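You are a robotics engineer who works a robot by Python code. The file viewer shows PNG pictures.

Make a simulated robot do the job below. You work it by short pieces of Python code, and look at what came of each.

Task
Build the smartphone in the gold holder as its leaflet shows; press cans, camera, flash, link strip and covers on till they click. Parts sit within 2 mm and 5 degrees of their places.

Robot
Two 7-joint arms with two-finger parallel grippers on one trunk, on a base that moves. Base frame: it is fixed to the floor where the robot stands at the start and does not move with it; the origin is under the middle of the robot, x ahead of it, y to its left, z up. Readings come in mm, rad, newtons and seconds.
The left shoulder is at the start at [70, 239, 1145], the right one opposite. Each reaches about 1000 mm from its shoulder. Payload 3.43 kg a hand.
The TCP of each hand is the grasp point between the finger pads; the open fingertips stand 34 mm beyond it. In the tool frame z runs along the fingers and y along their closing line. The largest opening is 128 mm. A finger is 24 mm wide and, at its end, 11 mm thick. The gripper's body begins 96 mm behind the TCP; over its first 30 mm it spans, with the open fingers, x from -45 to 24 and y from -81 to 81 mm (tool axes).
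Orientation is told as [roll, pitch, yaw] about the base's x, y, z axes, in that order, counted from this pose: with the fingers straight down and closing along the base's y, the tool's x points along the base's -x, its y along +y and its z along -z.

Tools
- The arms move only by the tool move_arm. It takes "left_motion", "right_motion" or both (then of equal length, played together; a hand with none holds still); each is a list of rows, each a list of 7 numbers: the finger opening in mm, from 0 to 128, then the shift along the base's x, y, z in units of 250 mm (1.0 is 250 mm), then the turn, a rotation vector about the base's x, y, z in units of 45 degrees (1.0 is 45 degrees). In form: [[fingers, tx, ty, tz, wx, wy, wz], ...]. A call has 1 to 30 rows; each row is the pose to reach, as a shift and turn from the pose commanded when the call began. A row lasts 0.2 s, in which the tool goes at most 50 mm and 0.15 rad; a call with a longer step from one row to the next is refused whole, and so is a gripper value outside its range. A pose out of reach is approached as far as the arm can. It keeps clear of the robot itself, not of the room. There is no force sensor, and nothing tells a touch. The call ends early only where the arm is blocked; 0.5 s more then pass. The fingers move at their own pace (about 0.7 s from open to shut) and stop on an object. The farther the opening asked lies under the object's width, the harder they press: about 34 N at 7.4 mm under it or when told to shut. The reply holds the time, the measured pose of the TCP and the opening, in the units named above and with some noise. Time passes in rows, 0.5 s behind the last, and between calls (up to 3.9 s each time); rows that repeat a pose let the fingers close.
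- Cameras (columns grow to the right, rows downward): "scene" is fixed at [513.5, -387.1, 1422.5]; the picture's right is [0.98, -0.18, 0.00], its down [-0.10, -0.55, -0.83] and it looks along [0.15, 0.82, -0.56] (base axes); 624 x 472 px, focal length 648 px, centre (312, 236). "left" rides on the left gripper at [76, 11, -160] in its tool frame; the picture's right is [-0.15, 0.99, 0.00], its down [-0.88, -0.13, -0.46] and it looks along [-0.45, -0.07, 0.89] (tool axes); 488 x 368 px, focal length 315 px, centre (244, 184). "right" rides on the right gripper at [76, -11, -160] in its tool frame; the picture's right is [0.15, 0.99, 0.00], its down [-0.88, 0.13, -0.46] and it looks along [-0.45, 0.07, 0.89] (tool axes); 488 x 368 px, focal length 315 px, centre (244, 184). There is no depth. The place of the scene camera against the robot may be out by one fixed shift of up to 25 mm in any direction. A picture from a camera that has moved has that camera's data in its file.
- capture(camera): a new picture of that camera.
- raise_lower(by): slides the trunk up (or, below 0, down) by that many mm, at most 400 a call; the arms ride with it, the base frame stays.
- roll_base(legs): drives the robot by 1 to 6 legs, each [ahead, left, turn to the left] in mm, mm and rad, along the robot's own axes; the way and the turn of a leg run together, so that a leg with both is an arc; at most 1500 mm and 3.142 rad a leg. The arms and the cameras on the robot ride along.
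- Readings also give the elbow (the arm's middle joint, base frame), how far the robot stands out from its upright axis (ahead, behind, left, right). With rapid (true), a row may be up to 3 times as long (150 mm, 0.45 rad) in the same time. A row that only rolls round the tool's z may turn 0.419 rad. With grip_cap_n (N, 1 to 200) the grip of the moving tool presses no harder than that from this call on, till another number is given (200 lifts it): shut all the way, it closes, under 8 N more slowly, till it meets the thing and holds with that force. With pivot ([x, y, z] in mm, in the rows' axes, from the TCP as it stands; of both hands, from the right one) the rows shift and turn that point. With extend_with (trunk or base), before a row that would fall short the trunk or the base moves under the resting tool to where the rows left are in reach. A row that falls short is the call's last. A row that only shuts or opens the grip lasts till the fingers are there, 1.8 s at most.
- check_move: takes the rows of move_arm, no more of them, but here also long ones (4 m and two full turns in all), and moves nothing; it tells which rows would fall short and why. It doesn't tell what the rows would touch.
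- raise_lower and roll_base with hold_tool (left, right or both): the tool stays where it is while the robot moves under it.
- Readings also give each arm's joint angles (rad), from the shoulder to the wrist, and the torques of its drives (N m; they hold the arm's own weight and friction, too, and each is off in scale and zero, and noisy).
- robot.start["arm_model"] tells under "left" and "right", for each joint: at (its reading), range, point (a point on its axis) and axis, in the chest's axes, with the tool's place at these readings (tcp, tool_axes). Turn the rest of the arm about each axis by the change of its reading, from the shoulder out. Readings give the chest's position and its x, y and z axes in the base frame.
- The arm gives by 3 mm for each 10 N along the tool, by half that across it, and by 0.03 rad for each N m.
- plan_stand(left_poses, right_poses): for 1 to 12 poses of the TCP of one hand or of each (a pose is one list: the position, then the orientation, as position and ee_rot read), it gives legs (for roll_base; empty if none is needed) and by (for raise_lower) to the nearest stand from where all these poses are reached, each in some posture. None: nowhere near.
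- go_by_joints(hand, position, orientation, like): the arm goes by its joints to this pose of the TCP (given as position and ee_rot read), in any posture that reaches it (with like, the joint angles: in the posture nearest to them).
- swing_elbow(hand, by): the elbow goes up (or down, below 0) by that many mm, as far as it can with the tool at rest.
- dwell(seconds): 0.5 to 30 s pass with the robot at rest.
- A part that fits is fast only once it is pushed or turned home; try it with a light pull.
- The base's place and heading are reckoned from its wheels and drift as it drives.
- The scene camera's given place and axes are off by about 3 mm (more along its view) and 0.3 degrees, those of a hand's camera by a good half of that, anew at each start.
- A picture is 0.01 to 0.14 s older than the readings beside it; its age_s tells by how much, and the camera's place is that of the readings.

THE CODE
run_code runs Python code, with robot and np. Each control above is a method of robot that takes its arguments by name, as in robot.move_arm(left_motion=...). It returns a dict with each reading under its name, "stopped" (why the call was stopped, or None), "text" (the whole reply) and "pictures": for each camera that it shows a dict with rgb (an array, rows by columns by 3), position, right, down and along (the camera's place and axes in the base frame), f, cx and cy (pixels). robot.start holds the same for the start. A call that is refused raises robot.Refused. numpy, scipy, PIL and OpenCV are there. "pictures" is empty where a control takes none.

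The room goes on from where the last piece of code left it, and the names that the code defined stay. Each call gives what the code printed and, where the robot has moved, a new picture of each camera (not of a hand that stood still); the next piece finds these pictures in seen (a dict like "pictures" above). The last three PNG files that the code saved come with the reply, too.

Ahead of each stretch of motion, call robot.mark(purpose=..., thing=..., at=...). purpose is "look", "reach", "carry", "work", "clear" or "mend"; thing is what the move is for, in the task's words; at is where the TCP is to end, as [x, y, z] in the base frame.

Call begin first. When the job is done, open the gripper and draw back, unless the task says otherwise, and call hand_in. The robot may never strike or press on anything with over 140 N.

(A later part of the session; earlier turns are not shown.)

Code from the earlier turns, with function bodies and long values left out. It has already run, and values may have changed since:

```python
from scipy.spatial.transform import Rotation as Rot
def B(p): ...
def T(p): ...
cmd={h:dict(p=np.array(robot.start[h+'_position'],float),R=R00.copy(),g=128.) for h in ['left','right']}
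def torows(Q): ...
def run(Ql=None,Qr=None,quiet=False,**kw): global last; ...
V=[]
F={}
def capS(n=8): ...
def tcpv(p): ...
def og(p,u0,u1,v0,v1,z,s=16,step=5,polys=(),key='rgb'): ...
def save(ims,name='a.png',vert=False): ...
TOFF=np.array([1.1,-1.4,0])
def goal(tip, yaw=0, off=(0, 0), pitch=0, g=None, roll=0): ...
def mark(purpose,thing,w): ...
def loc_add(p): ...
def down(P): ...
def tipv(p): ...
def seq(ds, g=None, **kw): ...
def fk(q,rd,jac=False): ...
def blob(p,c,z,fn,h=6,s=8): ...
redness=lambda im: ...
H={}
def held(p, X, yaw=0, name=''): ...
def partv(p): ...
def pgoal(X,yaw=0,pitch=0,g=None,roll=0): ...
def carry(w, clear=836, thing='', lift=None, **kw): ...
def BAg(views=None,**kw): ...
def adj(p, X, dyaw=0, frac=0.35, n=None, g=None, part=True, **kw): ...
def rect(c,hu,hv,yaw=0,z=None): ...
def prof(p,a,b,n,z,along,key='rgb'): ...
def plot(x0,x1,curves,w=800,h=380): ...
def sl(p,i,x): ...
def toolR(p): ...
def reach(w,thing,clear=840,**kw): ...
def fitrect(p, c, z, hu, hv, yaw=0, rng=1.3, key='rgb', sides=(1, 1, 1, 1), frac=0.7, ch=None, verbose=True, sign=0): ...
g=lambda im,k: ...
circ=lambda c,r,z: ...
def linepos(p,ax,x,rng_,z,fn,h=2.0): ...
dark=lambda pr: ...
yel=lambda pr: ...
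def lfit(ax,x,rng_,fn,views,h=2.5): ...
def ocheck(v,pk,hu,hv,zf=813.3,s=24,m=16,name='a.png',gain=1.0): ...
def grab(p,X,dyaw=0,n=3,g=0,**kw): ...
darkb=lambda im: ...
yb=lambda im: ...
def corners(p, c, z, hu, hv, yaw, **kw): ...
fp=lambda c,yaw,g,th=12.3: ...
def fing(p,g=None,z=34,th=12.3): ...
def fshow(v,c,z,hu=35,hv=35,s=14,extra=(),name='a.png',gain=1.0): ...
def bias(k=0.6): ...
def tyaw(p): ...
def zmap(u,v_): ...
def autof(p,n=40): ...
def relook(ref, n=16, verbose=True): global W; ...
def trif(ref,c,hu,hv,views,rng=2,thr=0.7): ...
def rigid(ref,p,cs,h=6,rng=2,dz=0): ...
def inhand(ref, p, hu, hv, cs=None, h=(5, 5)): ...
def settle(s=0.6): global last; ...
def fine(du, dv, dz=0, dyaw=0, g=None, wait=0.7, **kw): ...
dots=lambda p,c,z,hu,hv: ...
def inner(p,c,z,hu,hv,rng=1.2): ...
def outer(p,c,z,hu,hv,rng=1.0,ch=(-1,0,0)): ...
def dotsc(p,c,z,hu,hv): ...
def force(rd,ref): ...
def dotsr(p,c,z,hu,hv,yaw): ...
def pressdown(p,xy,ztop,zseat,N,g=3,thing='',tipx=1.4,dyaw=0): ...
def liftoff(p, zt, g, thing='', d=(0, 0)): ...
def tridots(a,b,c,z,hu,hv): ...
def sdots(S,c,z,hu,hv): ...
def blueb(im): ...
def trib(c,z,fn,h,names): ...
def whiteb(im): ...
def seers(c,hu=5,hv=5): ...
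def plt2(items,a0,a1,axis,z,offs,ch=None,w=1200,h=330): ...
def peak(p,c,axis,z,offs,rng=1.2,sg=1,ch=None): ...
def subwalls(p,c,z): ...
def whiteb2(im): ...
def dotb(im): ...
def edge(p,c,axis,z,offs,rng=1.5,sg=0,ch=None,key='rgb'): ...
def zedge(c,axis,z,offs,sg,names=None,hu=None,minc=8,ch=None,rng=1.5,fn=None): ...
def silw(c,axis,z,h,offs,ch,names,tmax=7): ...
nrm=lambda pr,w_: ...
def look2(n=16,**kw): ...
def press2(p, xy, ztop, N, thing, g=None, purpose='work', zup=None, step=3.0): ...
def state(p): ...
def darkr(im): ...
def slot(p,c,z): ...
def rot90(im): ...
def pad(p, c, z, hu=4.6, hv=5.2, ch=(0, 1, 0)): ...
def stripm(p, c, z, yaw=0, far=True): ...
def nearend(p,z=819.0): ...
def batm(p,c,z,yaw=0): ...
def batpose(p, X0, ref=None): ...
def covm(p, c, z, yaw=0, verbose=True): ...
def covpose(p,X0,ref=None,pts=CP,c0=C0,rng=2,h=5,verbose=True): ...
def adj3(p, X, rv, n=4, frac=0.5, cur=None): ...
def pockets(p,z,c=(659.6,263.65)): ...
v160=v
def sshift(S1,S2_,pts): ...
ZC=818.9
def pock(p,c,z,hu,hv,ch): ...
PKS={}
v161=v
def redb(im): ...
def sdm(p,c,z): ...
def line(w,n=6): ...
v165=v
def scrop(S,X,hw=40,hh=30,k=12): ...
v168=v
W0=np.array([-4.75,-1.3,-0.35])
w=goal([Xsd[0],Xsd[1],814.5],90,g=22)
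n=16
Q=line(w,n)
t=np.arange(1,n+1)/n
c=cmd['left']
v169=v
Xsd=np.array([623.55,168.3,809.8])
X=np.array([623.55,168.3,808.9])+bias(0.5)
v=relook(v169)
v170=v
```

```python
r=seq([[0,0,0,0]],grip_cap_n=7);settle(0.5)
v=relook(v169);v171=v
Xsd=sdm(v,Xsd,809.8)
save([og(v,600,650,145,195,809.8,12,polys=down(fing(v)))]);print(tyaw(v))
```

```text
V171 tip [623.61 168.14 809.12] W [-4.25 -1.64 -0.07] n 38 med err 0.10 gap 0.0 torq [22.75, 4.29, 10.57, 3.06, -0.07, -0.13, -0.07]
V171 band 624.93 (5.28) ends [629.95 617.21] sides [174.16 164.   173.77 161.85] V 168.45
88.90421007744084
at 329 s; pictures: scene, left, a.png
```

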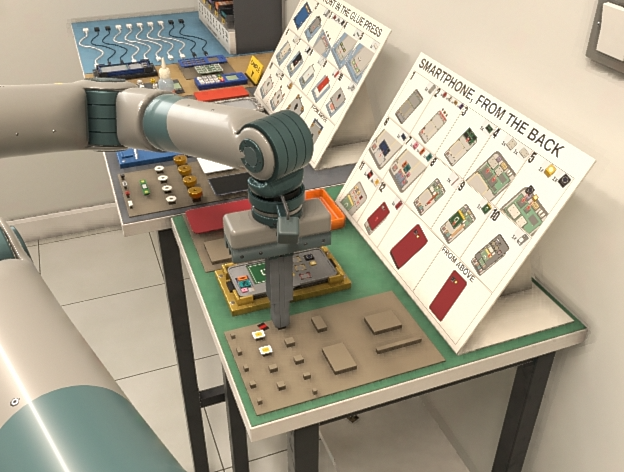

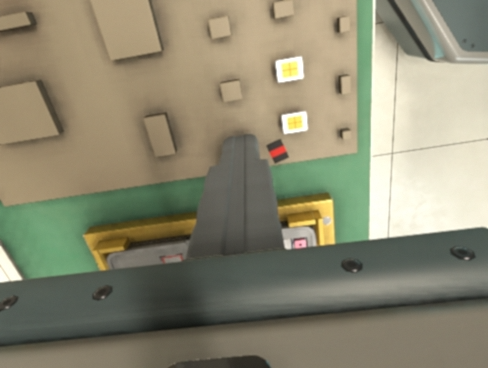

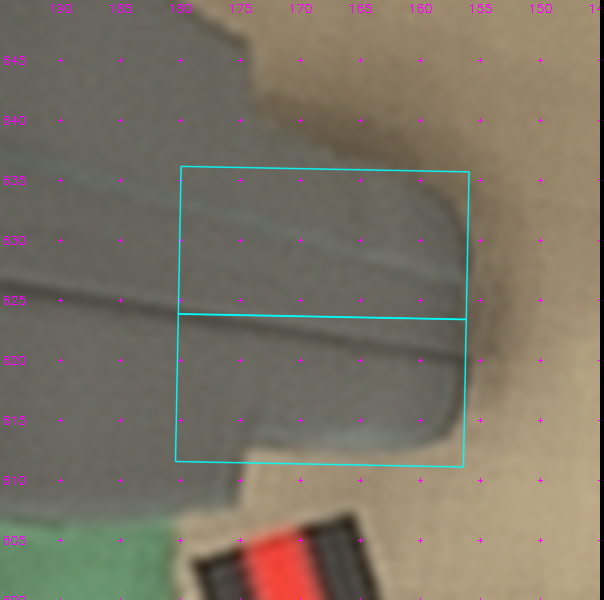

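```python
for k in ['st_canL','st_canS','st_sub','sim1','sim2','sd','matNL','matNR','matFR','ped_ear','stripEnd','canL','canS','teal','orange','pink','white','motor','purple','cam']: print(k,F[k]['X'].round(2))
print(type(V),len(V))
items=list(V.values()) if isinstance(V,dict) else V
for p in items:
    try: print(p['name'],tipv(p).round(1),'g %.1f/%.1f'%(p['gap'],p['cmd']['g']),'y%.0f'%tyaw(p),end=' | ')
    except Exception as e: pass
S=capS(16)
im,P=scrop(S,[615,166,810])
save([np.clip(im*1.2,0,255).astype(np.uint8),og(v,575,640,140,200,802.7,11,polys=down(fing(v)))])
```

```text
st_canL [623.7 168.4 808.6]
st_canS [623.7 128.6 808.6]
st_sub [674.2 160.  808.6]
sim1 [587.72 153.9  809.81]
sim2 [587.74 121.64 809.71]
sd [587.86  89.39 808.19]
matNL [545.93 183.86 801.39]
matNR [546.24  27.34 801.22]
matFR [805.51  27.75 801.81]
ped_ear [555.81 135.72 808.19]
stripEnd [722.51  71.39 810.86]
canL [623.76 168.75 810.96]
canS [623.79 128.64 810.83]
teal [623.68  93.21 813.3 ]
orange [623.62  62.31 813.47]
pink [623.63  34.64 813.38]
white [555.19 103.93 813.2 ]
motor [555.15  72.83 813.39]
purple [555.21 167.71 813.33]
cam [587.83  58.36 814.73]
<class 'list'> 172
V2 [788.6 322.8 883.8] g 20.2/20.0 y0 | V3 [646.5 196.8 847.5] g 20.2/20.0 y-0 | V4 [552.7  72.9 828.6] g 18.5/18.0 y0 | V5 [558.6  68.3 817. ] g 13.6/12.5 y-45 | V6 [560.1  70.  813.8] g 13.6/12.5 y-45 | V7 [559.1  69.2 812.1] g 13.6/12.5 y-45 | V8 [558.8  69.4 811.1] g 9.1/0.0 y-45 | V9 [602.9 286.7 825.2] g 9.1/0.0 y-45 | V10 [600.4 284.5 818.6] g 9.1/0.0 y-46 | V11 [600.4 284.4 818.5] g 9.1/0.0 y-46 | V12 [600.4 284.5 818.5] g 9.1/0.0 y-46 | V13 [601.1 285.2 818.6] g 9.1/0.0 y-46 | V14 [601.7 286.1 818.8] g 9.1/0.0 y-46 | V15 [601.8 285.9 818.4] g 9.1/0.0 y-46 | V16 [601.8 285.8 818.4] g 9.1/0.0 y-46 | V17 [601.8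 285.1 819.2] g 9.1/0.0 y-46 | V18 [601.5 285.4 818.7] g 9.1/0.0 y-46 | V19 [601.5 285.4 818.6] g 13.3/13.5 y-46 | V20 [549.2 105.5 817. ] g 18.2/18.0 y-0 | V21 [548.9 105.4 817.3] g 18.2/18.0 y-0 | V22 [547.8 102.  812.1] g 18.2/18.0 y-0 | V23 [547.8 103.4 812.2] g 10.6/0.0 y-0 | V24 [720.2 244.8 824.5] g 10.5/0.0 y-0 | V25 [720.1 243.7 819.2] g 10.5/0.0 y-0 | V26 [720.5 244.  819.3] g 14.2/14.2 y-0 | V27 [547.7 167.7 817.6] g 14.2/15.0 y-0 | V28 [547.7 167.4 811.9] g 7.1/0.0 y-0 | V29 [720.7 284.5 825.2] g 7.1/0.0 y-0 | V30 [720.9 283.6 819. ] g 7.1/0.0 y-0 | V31 [720.8 283.6 819.4] g 11.6/11.5 y-0 | V32 [706.2 146.1 819. ] g 11.6/11.5 y41 | V33 [706.1 147.9 810.4] g 11.6/11.5 y41 | V34 [706.  146.3 804.8] g 6.8/0.0 y41 | V35 [726.3 265.8 826. ] g 6.8/0.0 y90 | V36 [728.  265.6 819.8] g 6.8/0.0 y90 | V37 [728.  265.7 819.5] g 6.8/0.0 y90 | V38 [728.  265.7 819.4] g 6.8/0.0 y90 | V39 [727.7 265.9 821. ] g 6.8/0.0 y90 | V40 [728.6 265.7 819.8] g 6.8/0.0 y90 | V41 [728.5 265.7 819.5] g 12.0/12.0 y90 | V42 [672.6  80.6 818.8] g 69.5/70.0 y-0 | V43 [673.7  79.5 810.2] g 65.5/0.0 y-0 | V44 [698.6 263.4 824.1] g 65.5/0.0 y-0 | V45 [698.4 264.2 818.8] g 65.5/0.0 y-0 | V46 [698.3 263.1 819.4] g 65.5/0.0 y0 | V47 [698.3 263.  819.9] g 65.5/0.0 y0 | V48 [698.3 263.  819.9] g 65.5/0.0 y0 | V49 [698.2 263.1 819.6] g 65.5/0.0 y0 | V50 [698.2 263.1 819.6] g 65.5/0.0 y0 | V51 [698.1 263.1 818.8] g 65.5/0.0 y0 | V52 [698.  263.1 818.9] g 65.5/0.0 y0 | V53 [697.9 263.2 819.4] g 65.5/0.0 y0 | V54 [698.1 264.3 818.9] g 65.5/0.0 y0 | V55 [698.1 264.3 818.9] g 65.5/0.0 y0 | V56 [698.4 263.1 819.4] g 65.5/0.0 y0 | V57 [698.6 264.1 818.8] g 65.5/0.0 y0 | V58 [698.5 263.8 818.7] g 70.5/70.5 y0 | V59 [623.5 126.9 816.1] g 38.0/21.0 y-0 | V60 [624.  126.7 816.2] g 22.7/21.0 y-0 | V61 [623.3 128.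  811.1] g 15.5/0.0 y-0 | V62 [688.5 257.1 825.8] g 15.5/0.0 y-0 | V63 [687.2 255.8 818.6] g 15.5/0.0 y-0 | V64 [687.  256.  819.3] g 20.6/20.5 y-0 | V65 [687.8 255.5 818.9] g 2.8/3.0 y-0 | V66 [688.3 255.6 818.6] g 2.8/3.0 y-0 | V67 [688.8 255.3 818.5] g 2.8/3.0 y-0 | V68 [623.3 168.7 815.7] g 28.4/29.0 y-0 | V69 [683.5 252.9 826. ] g 20.9/20.5 y26 | V70 [682.9 251.9 818.3] g 15.4/0.0 y25 | V71 [686.6 255.8 822.2] g 15.4/0.0 y-0 | V72 [686.8 256.8 818.5] g 15.4/0.0 y-0 | V73 [687.3 256.6 818.7] g 20.5/20.5 y-0 | V74 [687.4 255.4 818.4] g 3.0/3.0 y-0 | V75 [687.2 255.9 827.9] g 28.5/29.0 y-0 | V76 [622.8 167.7 817.5] g 28.5/29.0 y-0 | V77 [623.6 168.  810.3] g 23.3/0.0 y-0 | V78 [687.9 281.5 823.7] g 23.3/0.0 y-1 | V79 [688.  280.5 820.1] g 23.3/0.0 y-1 | V80 [687.9 280.5 819.6] g 28.3/28.0 y-1 | V81 [688.1 280.5 818.4] g 2.6/3.0 y-1 | V82 [688.2 280.7 825.8] g 21.7/22.0 y-1 | V83 [554.8  43.9 818.3] g 13.6/14.0 y-0 | V84 [555.   43.5 813.2] g 6.9/0.0 y-0 | V85 [555.   43.5 813.4] g 6.9/0.0 y-0 | V86 [710.7 266.2 825.2] g 6.9/0.0 y-0 | V87 [710.3 266.3 821.1] g 6.9/0.0 y-0 | V88 [710.  266.5 820.5] g 6.9/0.0 y-0 | V89 [709.8 266.6 820. ] g 13.1/13.0 y-0 | V90 [710.4 267.4 821.2] g 0.0/1.0 y-0 | V91 [711.  267.5 827.3] g 18.7/19.0 y-0 | V92 [586.5  57.5 820.3] g 18.7/19.0 y-0 | V93 [587.7  57.2 814.7] g 12.2/0.0 y-0 | V94 [710.4 284.  827.3] g 12.2/0.0 y-0 | V95 [709.9 283.5 822.9] g 12.2/0.0 y-0 | V96 [709.6 283.6 822.4] g 16.5/16.0 y-0 | V97 [710.  283.4 822.3] g 2.9/3.0 y-0 | V98 [710.9 283.4 827.8] g 25.5/26.0 y-0 | V99 [674.2 150.9 818.7] g 25.5/26.0 y90 | V100 [674.  150.7 810.2] g 19.3/0.0 y90 | V101 [597.5 255.6 825. ] g 19.3/0.0 y90 | V103 [642.7 262.4 814.8] g 19.3/0.0 y90 | V104 [642.4 262.5 814.5] g 25.5/25.0 y90 | V105 [710.7 284.6 826.9] g 2.5/3.0 y90 | V106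 [687.4 281.2 818.2] g 2.5/3.0 y90 | V107 [710.7 282.2 827.1] g 2.5/3.0 y90 | V108 [709.5 284.6 821.2] g 18.7/19.0 y90 | V109 [710.  284.4 820.2] g 12.7/0.0 y90 | V110 [710.9 284.1 821.8] g 12.7/0.0 y90 | V111 [710.5 284.3 820.1] g 12.7/0.0 y90 | V112 [642.8 263.7 822.7] g 26.3/26.0 y90 | V113 [641.9 263.  814.3] g 19.4/0.0 y90 | V114 [598.4 257.3 825.6] g 19.4/0.0 y90 | V115 [598.5 256.5 819. ] g 19.4/0.0 y90 | V116 [598.3 256.6 819.8] g 19.4/0.0 y90 | V117 [598.1 256.7 819.5] g 19.4/0.0 y90 | V118 [597.9 256.8 819.3] g 24.4/24.0 y90 | V119 [627.9  33.7 819.1] g 14.2/14.0 y0 | V120 [627.4  33.6 813.2] g 6.3/0.0 y0 | V121 [597.2 240.4 827.2] g 6.3/0.0 y0 | V122 [597.2 240.5 821.6] g 6.3/0.0 y0 | V123 [596.8 240.7 820. ] g 6.3/0.0 y0 | V124 [596.5 240.8 819.7] g 10.6/10.5 y0 | V125 [623.   62.7 819.7] g 14.4/14.0 y0 | V126 [623.4  61.9 812.2] g 6.7/0.0 y0 | V127 [597.1 269.1 825.7] g 6.7/0.0 y0 | V128 [597.9 268.9 821.2] g 6.7/0.0 y0 | V129 [598.4 268.8 819.7] g 6.7/0.0 y0 | V130 [598.2 268.9 819.4] g 12.0/12.0 y0 | V131 [623.6  93.6 819.7] g 19.6/20.0 y0 | V132 [624.   92.9 813.3] g 13.3/0.0 y0 | V133 [599.7 254.7 827.1] g 13.3/0.0 y0 | V134 [598.4 255.2 821.5] g 13.3/0.0 y0 | V135 [598.3 255.2 825.5] g 17.2/17.5 y0 | V136 [759.6  71.5 817.4] g 15.4/15.0 y0 | V137 [758.7  71.  809.4] g 8.0/0.0 y0 | V138 [642.2 240.1 825.6] g 8.0/0.0 y-0 | V139 [642.6 240.2 819.2] g 8.0/0.0 y0 | V140 [643.1 240.  819.6] g 15.1/15.0 y0 | V141 [642.1 241.4 817.8] g 0.0/1.0 y0 | V142 [643.1 241.8 825.1] g 56.2/56.0 y0 | V143 [642.2 240.2 817.5] g 0.1/1.0 y0 | V144 [641.3 240.2 823.9] g 55.7/56.0 y0 | V145 [758.9 120.1 820.5] g 55.7/55.0 y0 | V146 [760.  120.2 813.8] g 47.3/0.0 y0 | V147 [643.9 272.8 826.6] g 47.3/0.0 y0 | V148 [644.2 274.2 819.8] g 47.4/0.0 y-0 | V149 [644.  274.1 819.6] g 47.4/0.0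 y0 | V150 [643.8 273.2 820.8] g 47.3/0.0 y0 | V151 [644.5 273.2 819.4] g 47.3/0.0 y0 | V152 [645.  272.6 819.5] g 53.9/54.0 y0 | V153 [635.  370.9 817.5] g 83.7/84.0 y0 | V154 [635.3 370.6 807.9] g 77.0/0.0 y0 | V155 [658.  263.6 827.2] g 77.0/0.0 y-0 | V156 [659.1 263.4 821. ] g 77.0/0.0 y0 | V157 [658.6 263.6 818. ] g 77.0/0.0 y0 | V158 [658.2 263.8 817.3] g 82.3/83.0 y0 | V159 [659.5 263.2 819.5] g 70.4/70.5 y0 | V160 [659.7 263.4 825.9] g 70.8/70.5 y0 | V161 [587.8  88.2 816.5] g 17.1/17.0 y0 | V162 [588.1  85.9 811.1] g 0.5/0.0 y-0 | V163 [588.3  85.5 827.3] g 0.5/0.0 y0 | V164 [624.  166.3 825.2] g 0.5/0.0 y-0 | V165 [624.3 164.5 816.6] g 0.5/0.0 y-0 | V166 [624.6 163.6 814.5] g 0.5/0.0 y-0 | V167 [624.4 163.8 813.2] g 0.5/0.0 y-0 | V168 [624.5 163.7 813.4] g 28.2/28.0 y-0 | V169 [624.  167.9 814.6] g 22.1/22.0 y90 | V170 [623.4 167.9 809. ] g 22.1/22.0 y89 | V171 [623.6 168.1 809.1] g 0.0/0.0 y89 |
at 329 s; pictures: a.png
```

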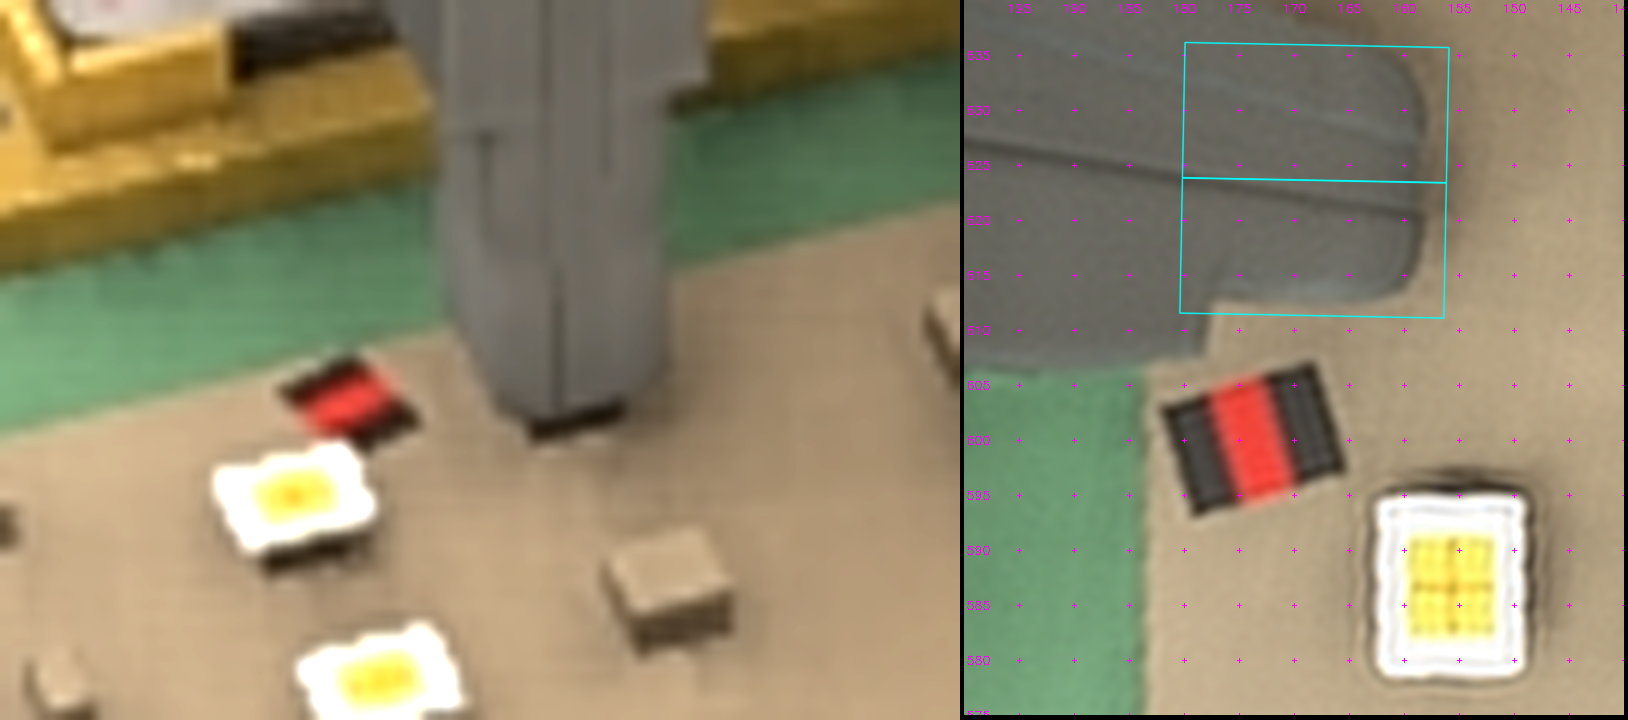

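```python
def sdpose(p,c,yaw,z,verbose=True):
    # c centre guess, yaw of the card's long axis from U; edges of the black ends
    c=np.array(c[:2],float)
    for it in range(3):
        a=np.array([np.cos(np.radians(yaw)),np.sin(np.radians(yaw))]);b=np.array([-a[1],a[0]])
        def ed(p0,e,offs,rng,sg,ch):
            t=np.array([-e[1],e[0]]);n=int(rng*40)+1
            pr=prof(p,p0-e*rng,p0+e*rng,n,z,[t*d for d in offs],'rgb');y=pr@np.array(ch);g=np.diff(y)*sg;x=np.linspace(-rng,rng,n);x=(x[1:]+x[:-1])/2
            w_=np.clip(g-0.6*g.max(),0,None);return (w_*x).sum()/w_.sum()
        band={(s,o):s*(2.65+ed(c+s*2.65*a+o*b,s*a,np.linspace(-1,1,3),1.6,-1,(1,0,0))) for s in(1,-1) for o in(2.8,-2.8)}
        side={(s,o):s*(5.4+ed(c+s*5.4*b+o*a,s*b,np.linspace(-1,1,3),1.4,1,(0,1,0))) for s in(1,-1) for o in(5,-5)}
        da=np.mean(list(band.values()));db=np.mean(list(side.values()))
        y1=np.degrees((side[1,5]+side[-1,5]-side[1,-5]-side[-1,-5])/20);y2=-np.degrees((band[1,2.8]+band[-1,2.8]-band[1,-2.8]-band[-1,-2.8])/11.2)
        c=c+da*a+db*b;yaw+=0.7*y1+0.3*y2
    if verbose: print(p['name'],'card',c.round(2),'yaw %.1f (%.1f %.1f)'%(yaw,y1,y2),'width %.2f'%((side[1,5]+side[1,-5]-side[-1,5]-side[-1,-5])/2),'band %.2f'%((band[1,2.8]+band[1,-2.8]-band[-1,2.8]-band[-1,-2.8])/2))
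    return np.r_[c,z],yaw
Xc,yc=sdpose(v,(600.1,173.8),106,802.8)
sdpose(v170,(623.5,168.3),-1,809.8);sdpose(v161,(587.8,89),0,809.8);sdpose(v168,(623.5,168.3),-1,809.8)
save([og(v165,560,650,140,230,801.4,8),og(v165,560,650,140,230,812,8)])
```

```text
V171 card [600.03 173.76] yaw 107.0 (0.2 -0.3) width 10.37 band 5.29
V170 card [623.57 168.26] yaw -1.7 (0.1 -0.1) width 10.82 band 5.30
V161 card [587.48  90.18] yaw -0.9 (-0.3 1.2) width 11.18 band 5.33
V168 card [623.53 168.46] yaw -1.8 (0.0 -0.0) width 10.65 band 5.22
at 329 s; pictures: a.png
```

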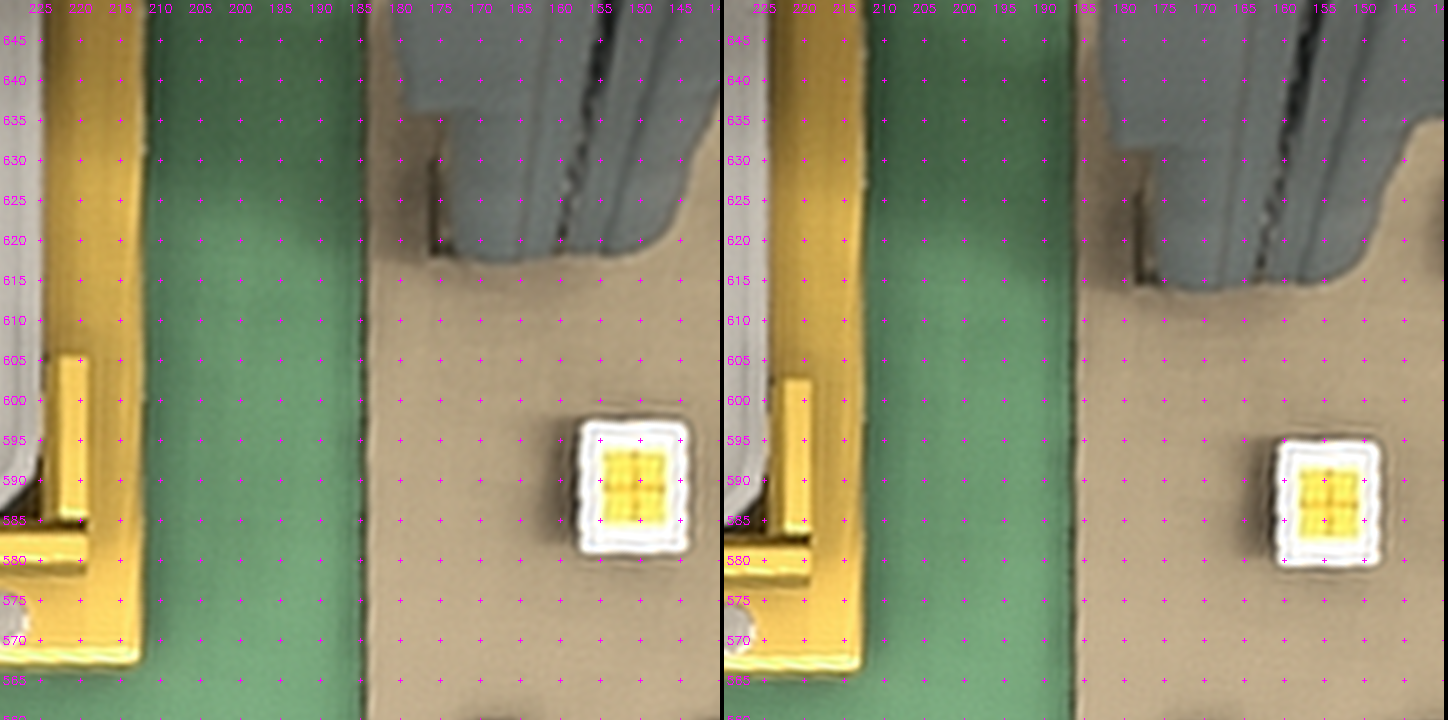

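```python
tv=np.array([np.cos(np.radians(yc)),np.sin(np.radians(yc)),0]);ev=np.array([tv[1],-tv[0],0])
G=Xc+10.0*tv
W=np.array([-4.4,-1.9,-0.2]);W0=W.copy()
w=goal([G[0],G[1],811.5],yc,g=17)
n=10;Q=line(w,n);t=np.arange(1,n+1)/n
m=np.clip((t-0.15)/0.85,0,1);m=3*m**2-2*m**3
Q[:,1:3]=m[:,None]*Q[-1,1:3];Q[:,4:]=m[:,None]*Q[-1,4:]
Q[:,3]=np.interp(t,[0,0.1,0.3,0.7,1],[0,2.5,5.5,5.5,Q[-1,3]])
Q[:,0]=np.where(t>0.45,17,0)
print(robot.check_move(left_motion=torows(Q))['text'][:300])
mark('mend','memory card',w)
r=run(Q,quiet=True,grip_cap_n=200);settle(0.6)
F['st_canL']['alive']=True
v=look2();v172=v
sdpose(v,Xc,yc,802.8)
save([og(v,570,635,145,215,802.8,11,polys=down(fing(v))+[(rect((623.6,168.3),6,8.5),(0,255,0))])])
```

```text
every row is in reach
V172 tip [597.18 183.18 811.67] W [-4.15 -2.01 -0.03] dcam [-3.29  0.04 -1.13] [ 0.    0.02 -0.05] tcpread-vis [1.91 0.26 1.03] rot [-0.04  0.31 -0.16] gap 17.2
    sim1:0.09 sim2:0.04 st_canS:0.28 w_cam:0.20 c_simM:0.46 c_sd:0.28 c_flash:0.13
V172 card [600.08 173.76] yaw 106.9 (0.0 -0.1) width 10.43 band 5.24
at 333 s; pictures: scene, left, a.png
```

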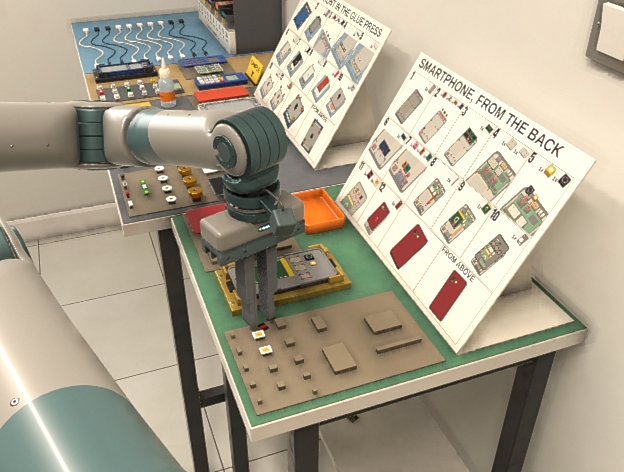

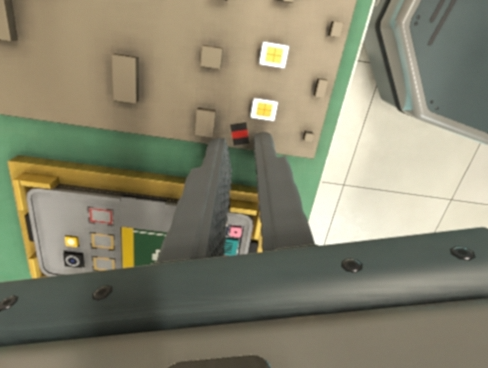

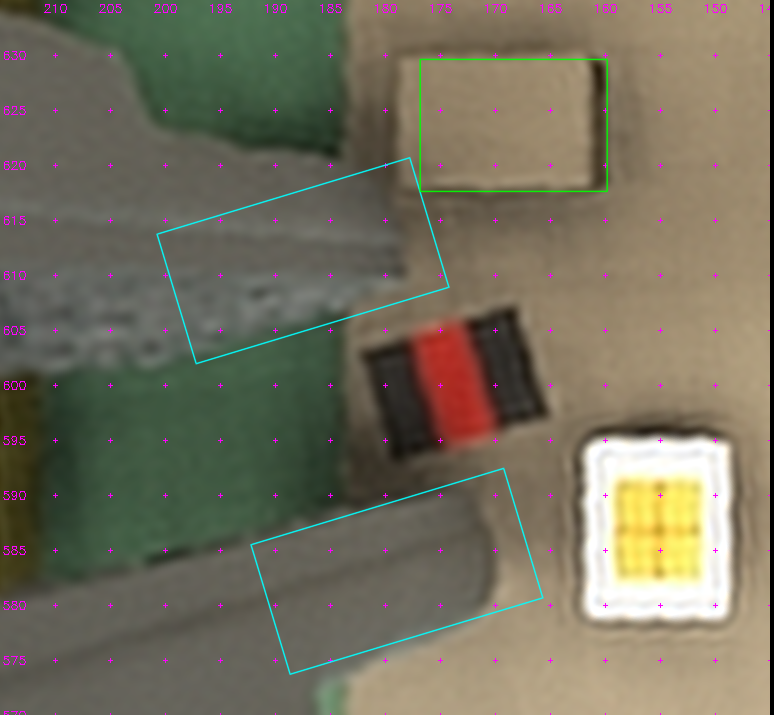

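```python
Xc,yc=sdpose(v,Xc,yc,802.8)
G=Xc+10.1*tv;G[2]=801.0
robot.mark(purpose='mend',thing='memory card',at=B(tcpv(v)+G-tipv(v)).tolist())
r=adj(v,G+bias(0.5),yc-tyaw(v),n=6,part=False);settle(0.6)
v=relook(v172);v173=v
print(force(v['rd'],v172['rd']),tyaw(v))
sdpose(v,Xc,yc,802.8)
save([og(v,570,635,145,215,802.8,11,polys=down(fing(v))+[(rect((623.6,168.3),6,8.5),(0,255,0))])])
```

```text
V172 card [600.08 173.76] yaw 106.9 (0.0 -0.1) width 10.43 band 5.24
V173 tip [596.46 183.78 802.07] W [-5.01 -1.53  0.95] n 37 med err 0.08 gap 17.2 torq [19.83, 5.64, 8.87, 3.09, -0.07, -0.03, -0.03]
[0.03 0.03 3.9 ] 106.8462656979118
V173 card [600.06 173.74] yaw 107.0 (0.0 -0.2) width 10.53 band 5.32
at 335 s; pictures: scene, left, a.png
```

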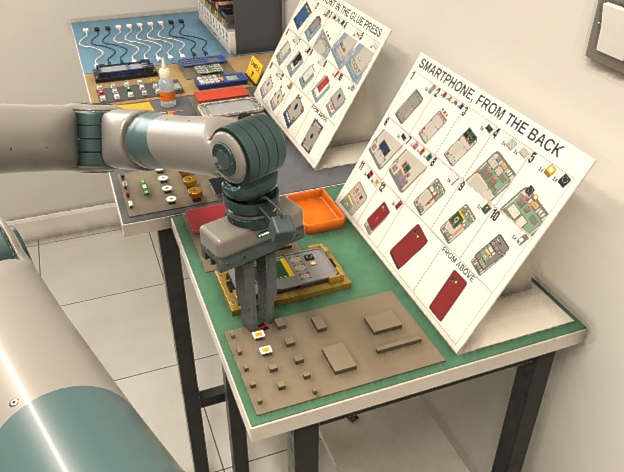

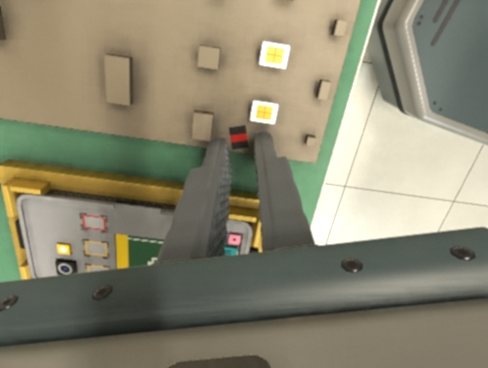

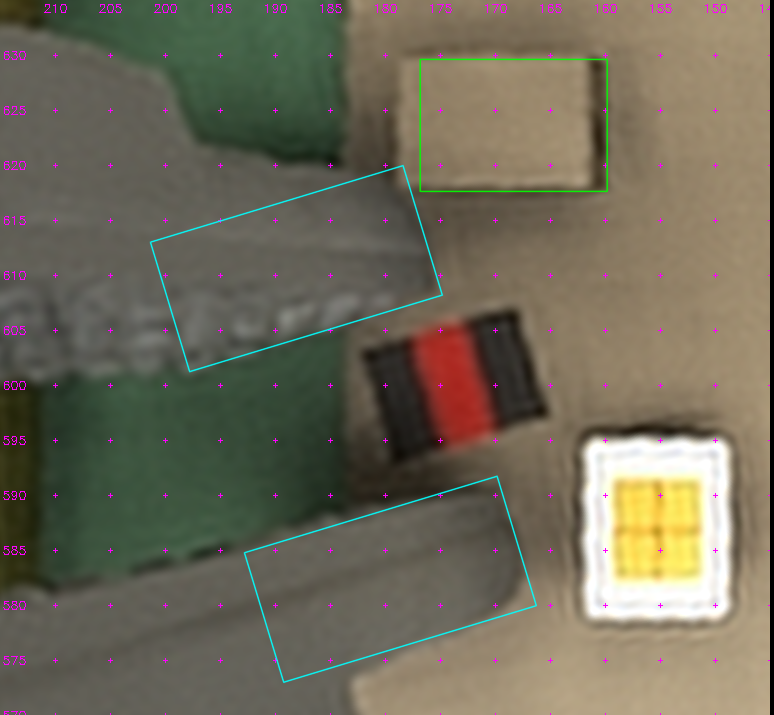

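```python
r=seq([[0,0,0,13.5],[0,0,0,9.0]],grip_cap_n=5);settle(0.6)
v=relook(v172);v174=v
print(force(v['rd'],v172['rd']),tyaw(v))
sdpose(v,Xc,yc,802.8)
save([og(v,580,620,155,195,802.8,18,polys=down(fing(v)))])
```

```text
V174 tip [596.32 183.45 802.1 ] W [-5.17 -1.8   0.99] n 35 med err 0.08 gap 9.9 torq [20.22, 5.3, 9.14, 3.01, -0.11, -0.09, -0.1]
[-0.06 -0.08  3.18] 106.92181534868581
V174 card [599.45 173.51] yaw 107.1 (0.0 -0.1) width 10.53 band 5.22
at 336 s; pictures: scene, left, a.png
```

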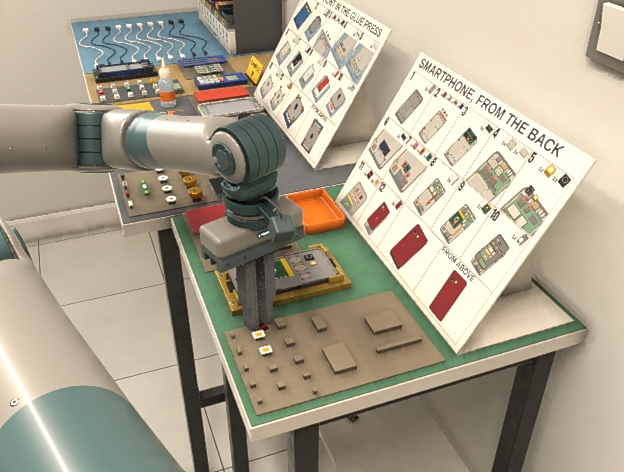

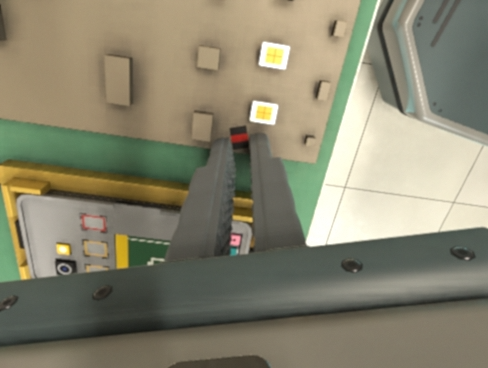

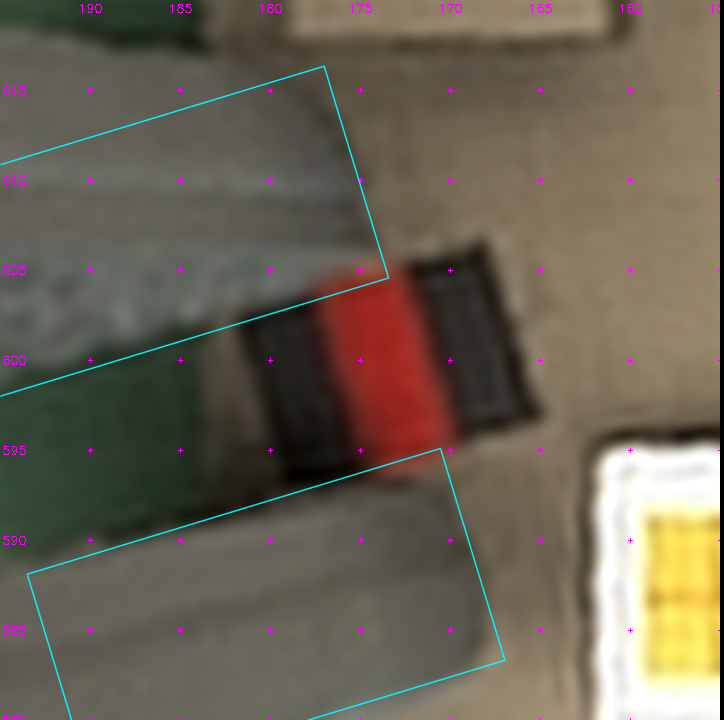

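```python
Xh,yh=sdpose(v,(599.45,173.5),yc,802.7)
held(v,Xh,yh,'sd');H['size']=(7.5,5.5)
robot.mark(purpose='carry',thing='memory card',at=B(tcpv(v)+[0,0,11]).tolist())
r=seq([[0,0,1],[0,0,2.5],[0,0,5],[0,0,8.5],[0,0,12]]);settle(0.5)
v=relook(v172);v175=v
X_,R_=partv(v)[:2];print(X_)
sdpose(v,X_,yc,X_[2])
save([og(v,580,620,155,195,X_[2],18,polys=down(fing(v)))])
```

```text
V174 card [599.44 173.56] yaw 107.0 (0.1 -0.1) width 10.53 band 5.27
in hand at [10.36 -0.11 33.44]
V175 tip [596.54 183.1  812.53] W [-5.06 -2.31 -0.59] n 39 med err 0.07 gap 10.6 torq [21.45, 5.17, 10.06, 3.26, -0.12, -0.07, -0.09]
[599.66 173.22 813.08]
V175 card [599.68 173.26] yaw 105.5 (-1.0 2.4) width 10.18 band 5.24
at 338 s; pictures: scene, left, a.png
```

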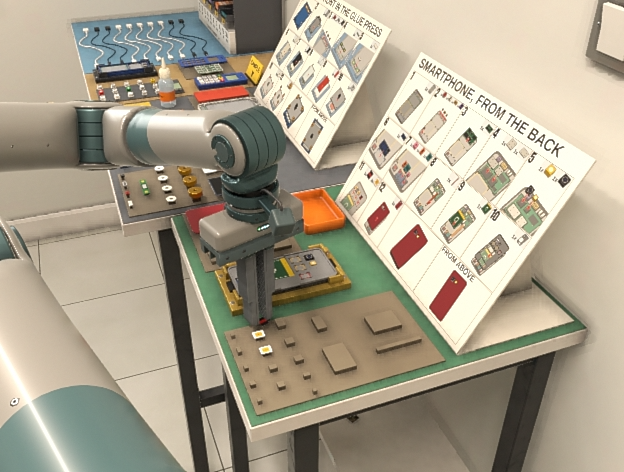

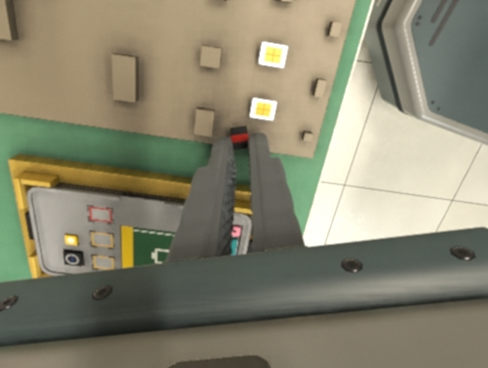

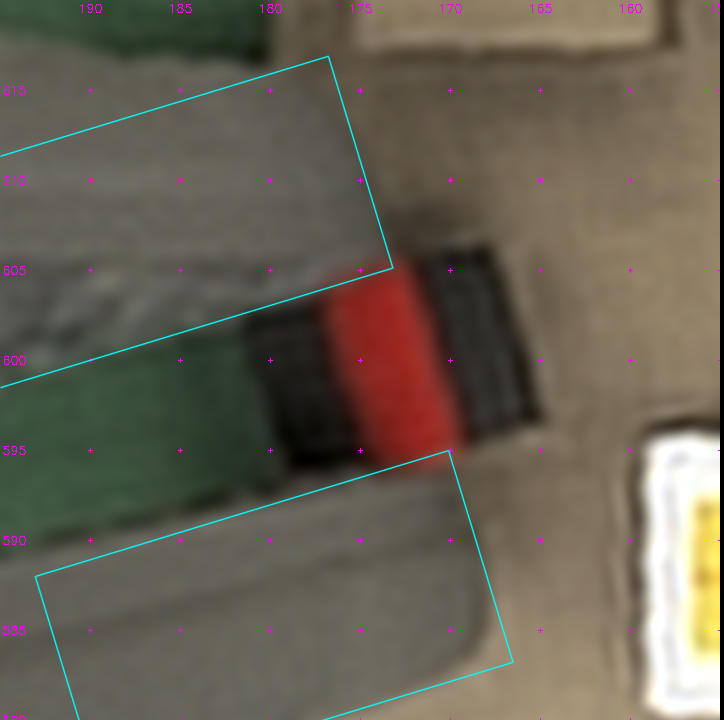

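```python
F['c_sd']['alive']=False
W0=np.array([-2.2,-1.0,-0.1]);W=W0.copy()
print(PKS,ZC)
w=pgoal([PKS['sd'][0],PKS['sd'][1],827.0],0)
Q=carry(w,836,lift=10)
print(len(Q),np.linalg.norm(np.diff(np.vstack([np.zeros(7),Q]),axis=0)[:,4:],axis=1).max(),Q[:,0])
mark('carry','memory card',w)
r=run(Q,quiet=True);settle(0.6)
v=look2();v176=v
X_=partv(v)[0];print(X_,tyaw(v))
sdpose(v,X_,0,X_[2])
save([og(v,670,720,220,300,ZC+0.8,12,polys=down(fing(v))+[(rect(X_,7.5,5.5),(255,255,0))]),og(v160,670,720,220,300,ZC+0.8,12,polys=[(rect(PKS['sd'],7.5,5.5),(255,255,0)),(rect(PKS['simM'],7.5,6),(255,255,0)),(rect(PKS['simL'],7.5,6),(255,255,0))])],vert=True)
```

```text
{'simL': array([688.4 , 285.65]), 'simM': array([688.42, 263.6 ]), 'sd': array([688.47, 241.53])} 818.9
27 0.13270368857750026 [9. 9. 9. 9. 9. 9. 9. 9. 9. 9. 9. 9. 9. 9. 9. 9. 9. 9. 9. 9. 9. 9. 9. 9. 9. 9. 9.]
V176 tip [698.75 241.32 826.77] W [-2.16 -1.23  0.23] dcam [-0.74  0.95  0.02] [ 0.01 -0.   -0.07] tcpread-vis [ 1.88 -0.37  1.23] rot [-0.14  0.21 -0.02] gap 10.6
    holdFL:0.28 w_icon:0.06 st_canL:0.05 st_canS:0.11 w_cam:0.19 c_simL:0.08
[688.39 241.22 827.37] -0.02440562479214332
V176 card [688.39 241.42] yaw -2.3 (-0.9 2.2) width 10.23 band 5.37
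at 344 s; pictures: scene, left, a.png
```

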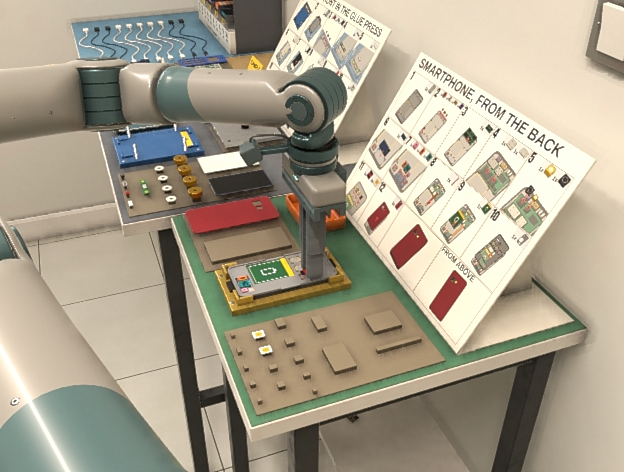

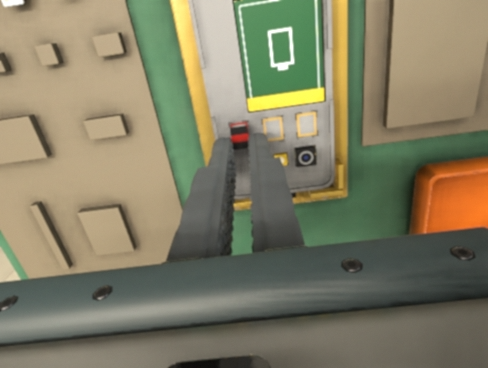

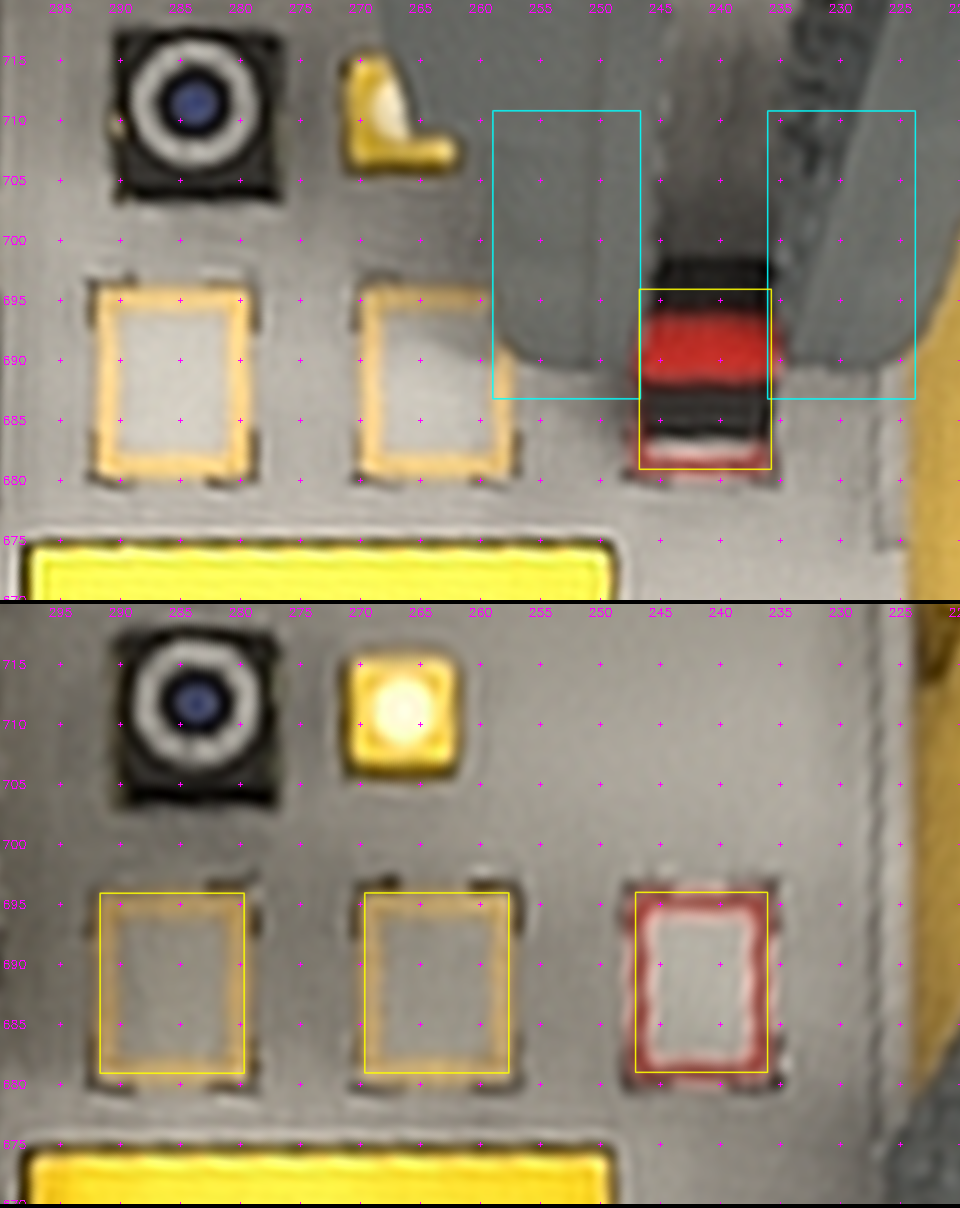

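```python
Xt=np.array([688.47,241.5,822.8])
r=adj(v,Xt+bias(0.5),0,n=3);settle(0.6)
v=relook(v176);v177=v
X_=partv(v)[0];print(X_,tyaw(v),force(v['rd'],v176['rd']))
sdpose(v,X_,0,X_[2])
for k in('simL','simM'): pock(v,PKS[k],ZC,6.9,5.4,(1,0.5,-1.5))
save([og(v,670,705,220,275,ZC+0.8,16,polys=down(fing(v))+[(rect(X_,7.5,5.5),(255,255,0))])])
```

```text
V177 tip [699.39 241.25 822.66] W [-1.6  -1.45  0.52] n 39 med err 0.08 gap 10.6 torq [24.39, 4.39, 10.84, 2.86, -0.06, -0.16, -0.06]
[689.03 241.15 823.26] -0.019659016694278695 [ 0.17 -0.03  0.23]
V177 card [689.04 241.29] yaw -1.3 (-0.6 1.9) width 10.17 band 5.34
V177 [695.33 681.34 291.2  280.12] c 688.34 285.66
V177 [695.34 681.37 269.13 258.13] c 688.36 263.63
at 346 s; pictures: scene, left, a.png
```

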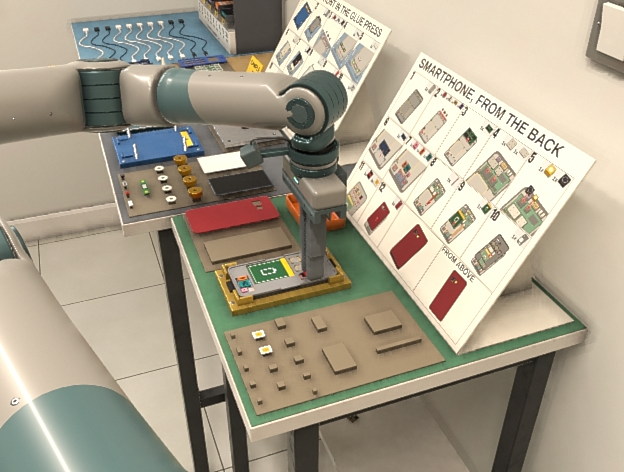

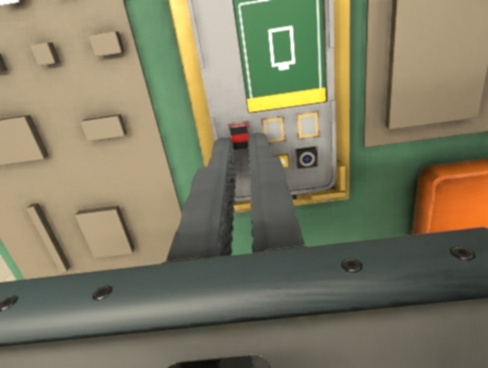

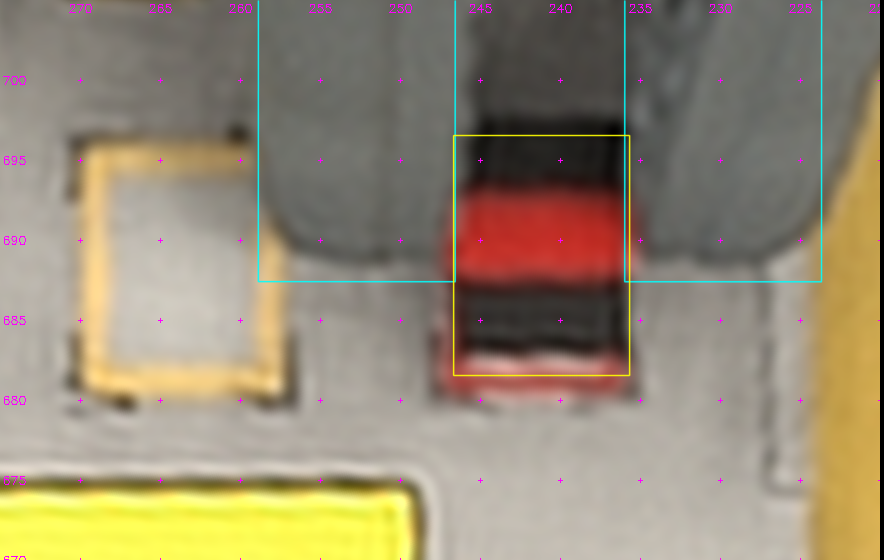

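```python
r=seq([[-0.35,0.25,-0.25],[-0.45,0.3,-0.35]]);settle(0.5)
v=relook(v176);v178=v
X_=partv(v)[0];print(X_,tyaw(v),force(v['rd'],v176['rd']))
sdpose(v,X_,0,X_[2])
```

```text
V178 tip [699.18 241.35 822.27] W [-1.36 -1.67  0.48] n 37 med err 0.10 gap 10.6 torq [24.23, 4.17, 10.83, 2.75, -0.08, -0.12, -0.08]
[688.81 241.24 822.87] -0.02502885498370753 [-0.01  0.07  0.56]
V178 card [688.82 241.37] yaw -1.4 (-0.7 1.7) width 10.22 band 5.33
at 347 s; pictures: scene
```

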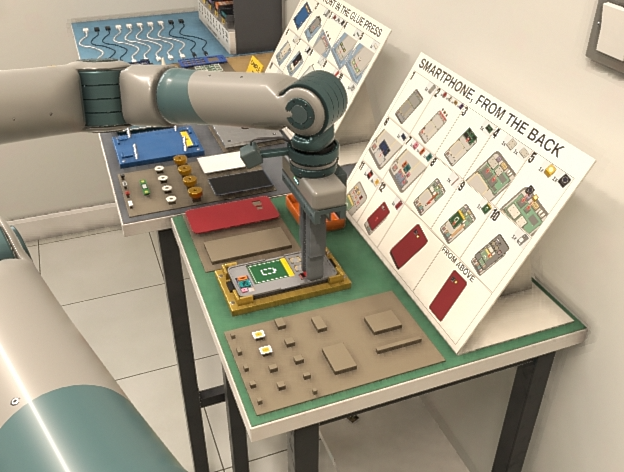

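```python
robot.mark(purpose='clear',thing='memory card',at=B(tcpv(v)).tolist())
r=seq([[-0.1,0.05,0,9],[-0.1,0.05,0,15]]);settle(0.5)
v=relook(v176);v179=v
sdpose(v,[688.5,241.5],0,ZC+1.2)
save([og(v,670,705,220,275,ZC+1.1,16,polys=down(fing(v))+[(rect(PKS['sd'],7.5,5.5),(255,255,0))]),og(v,670,705,220,275,ZC+1.1,16)],vert=True)
```

```text
V179 tip [699.03 241.5  822.96] W [-1.36 -1.54  1.17] n 34 med err 0.06 gap 14.6 torq [24.43, 4.18, 10.78, 2.97, -0.1, -0.12, -0.06]
V179 card [688.44 241.4 ] yaw 0.3 (0.3 -0.8) width 10.64 band 5.44
at 348 s; pictures: scene, left, a.png
```

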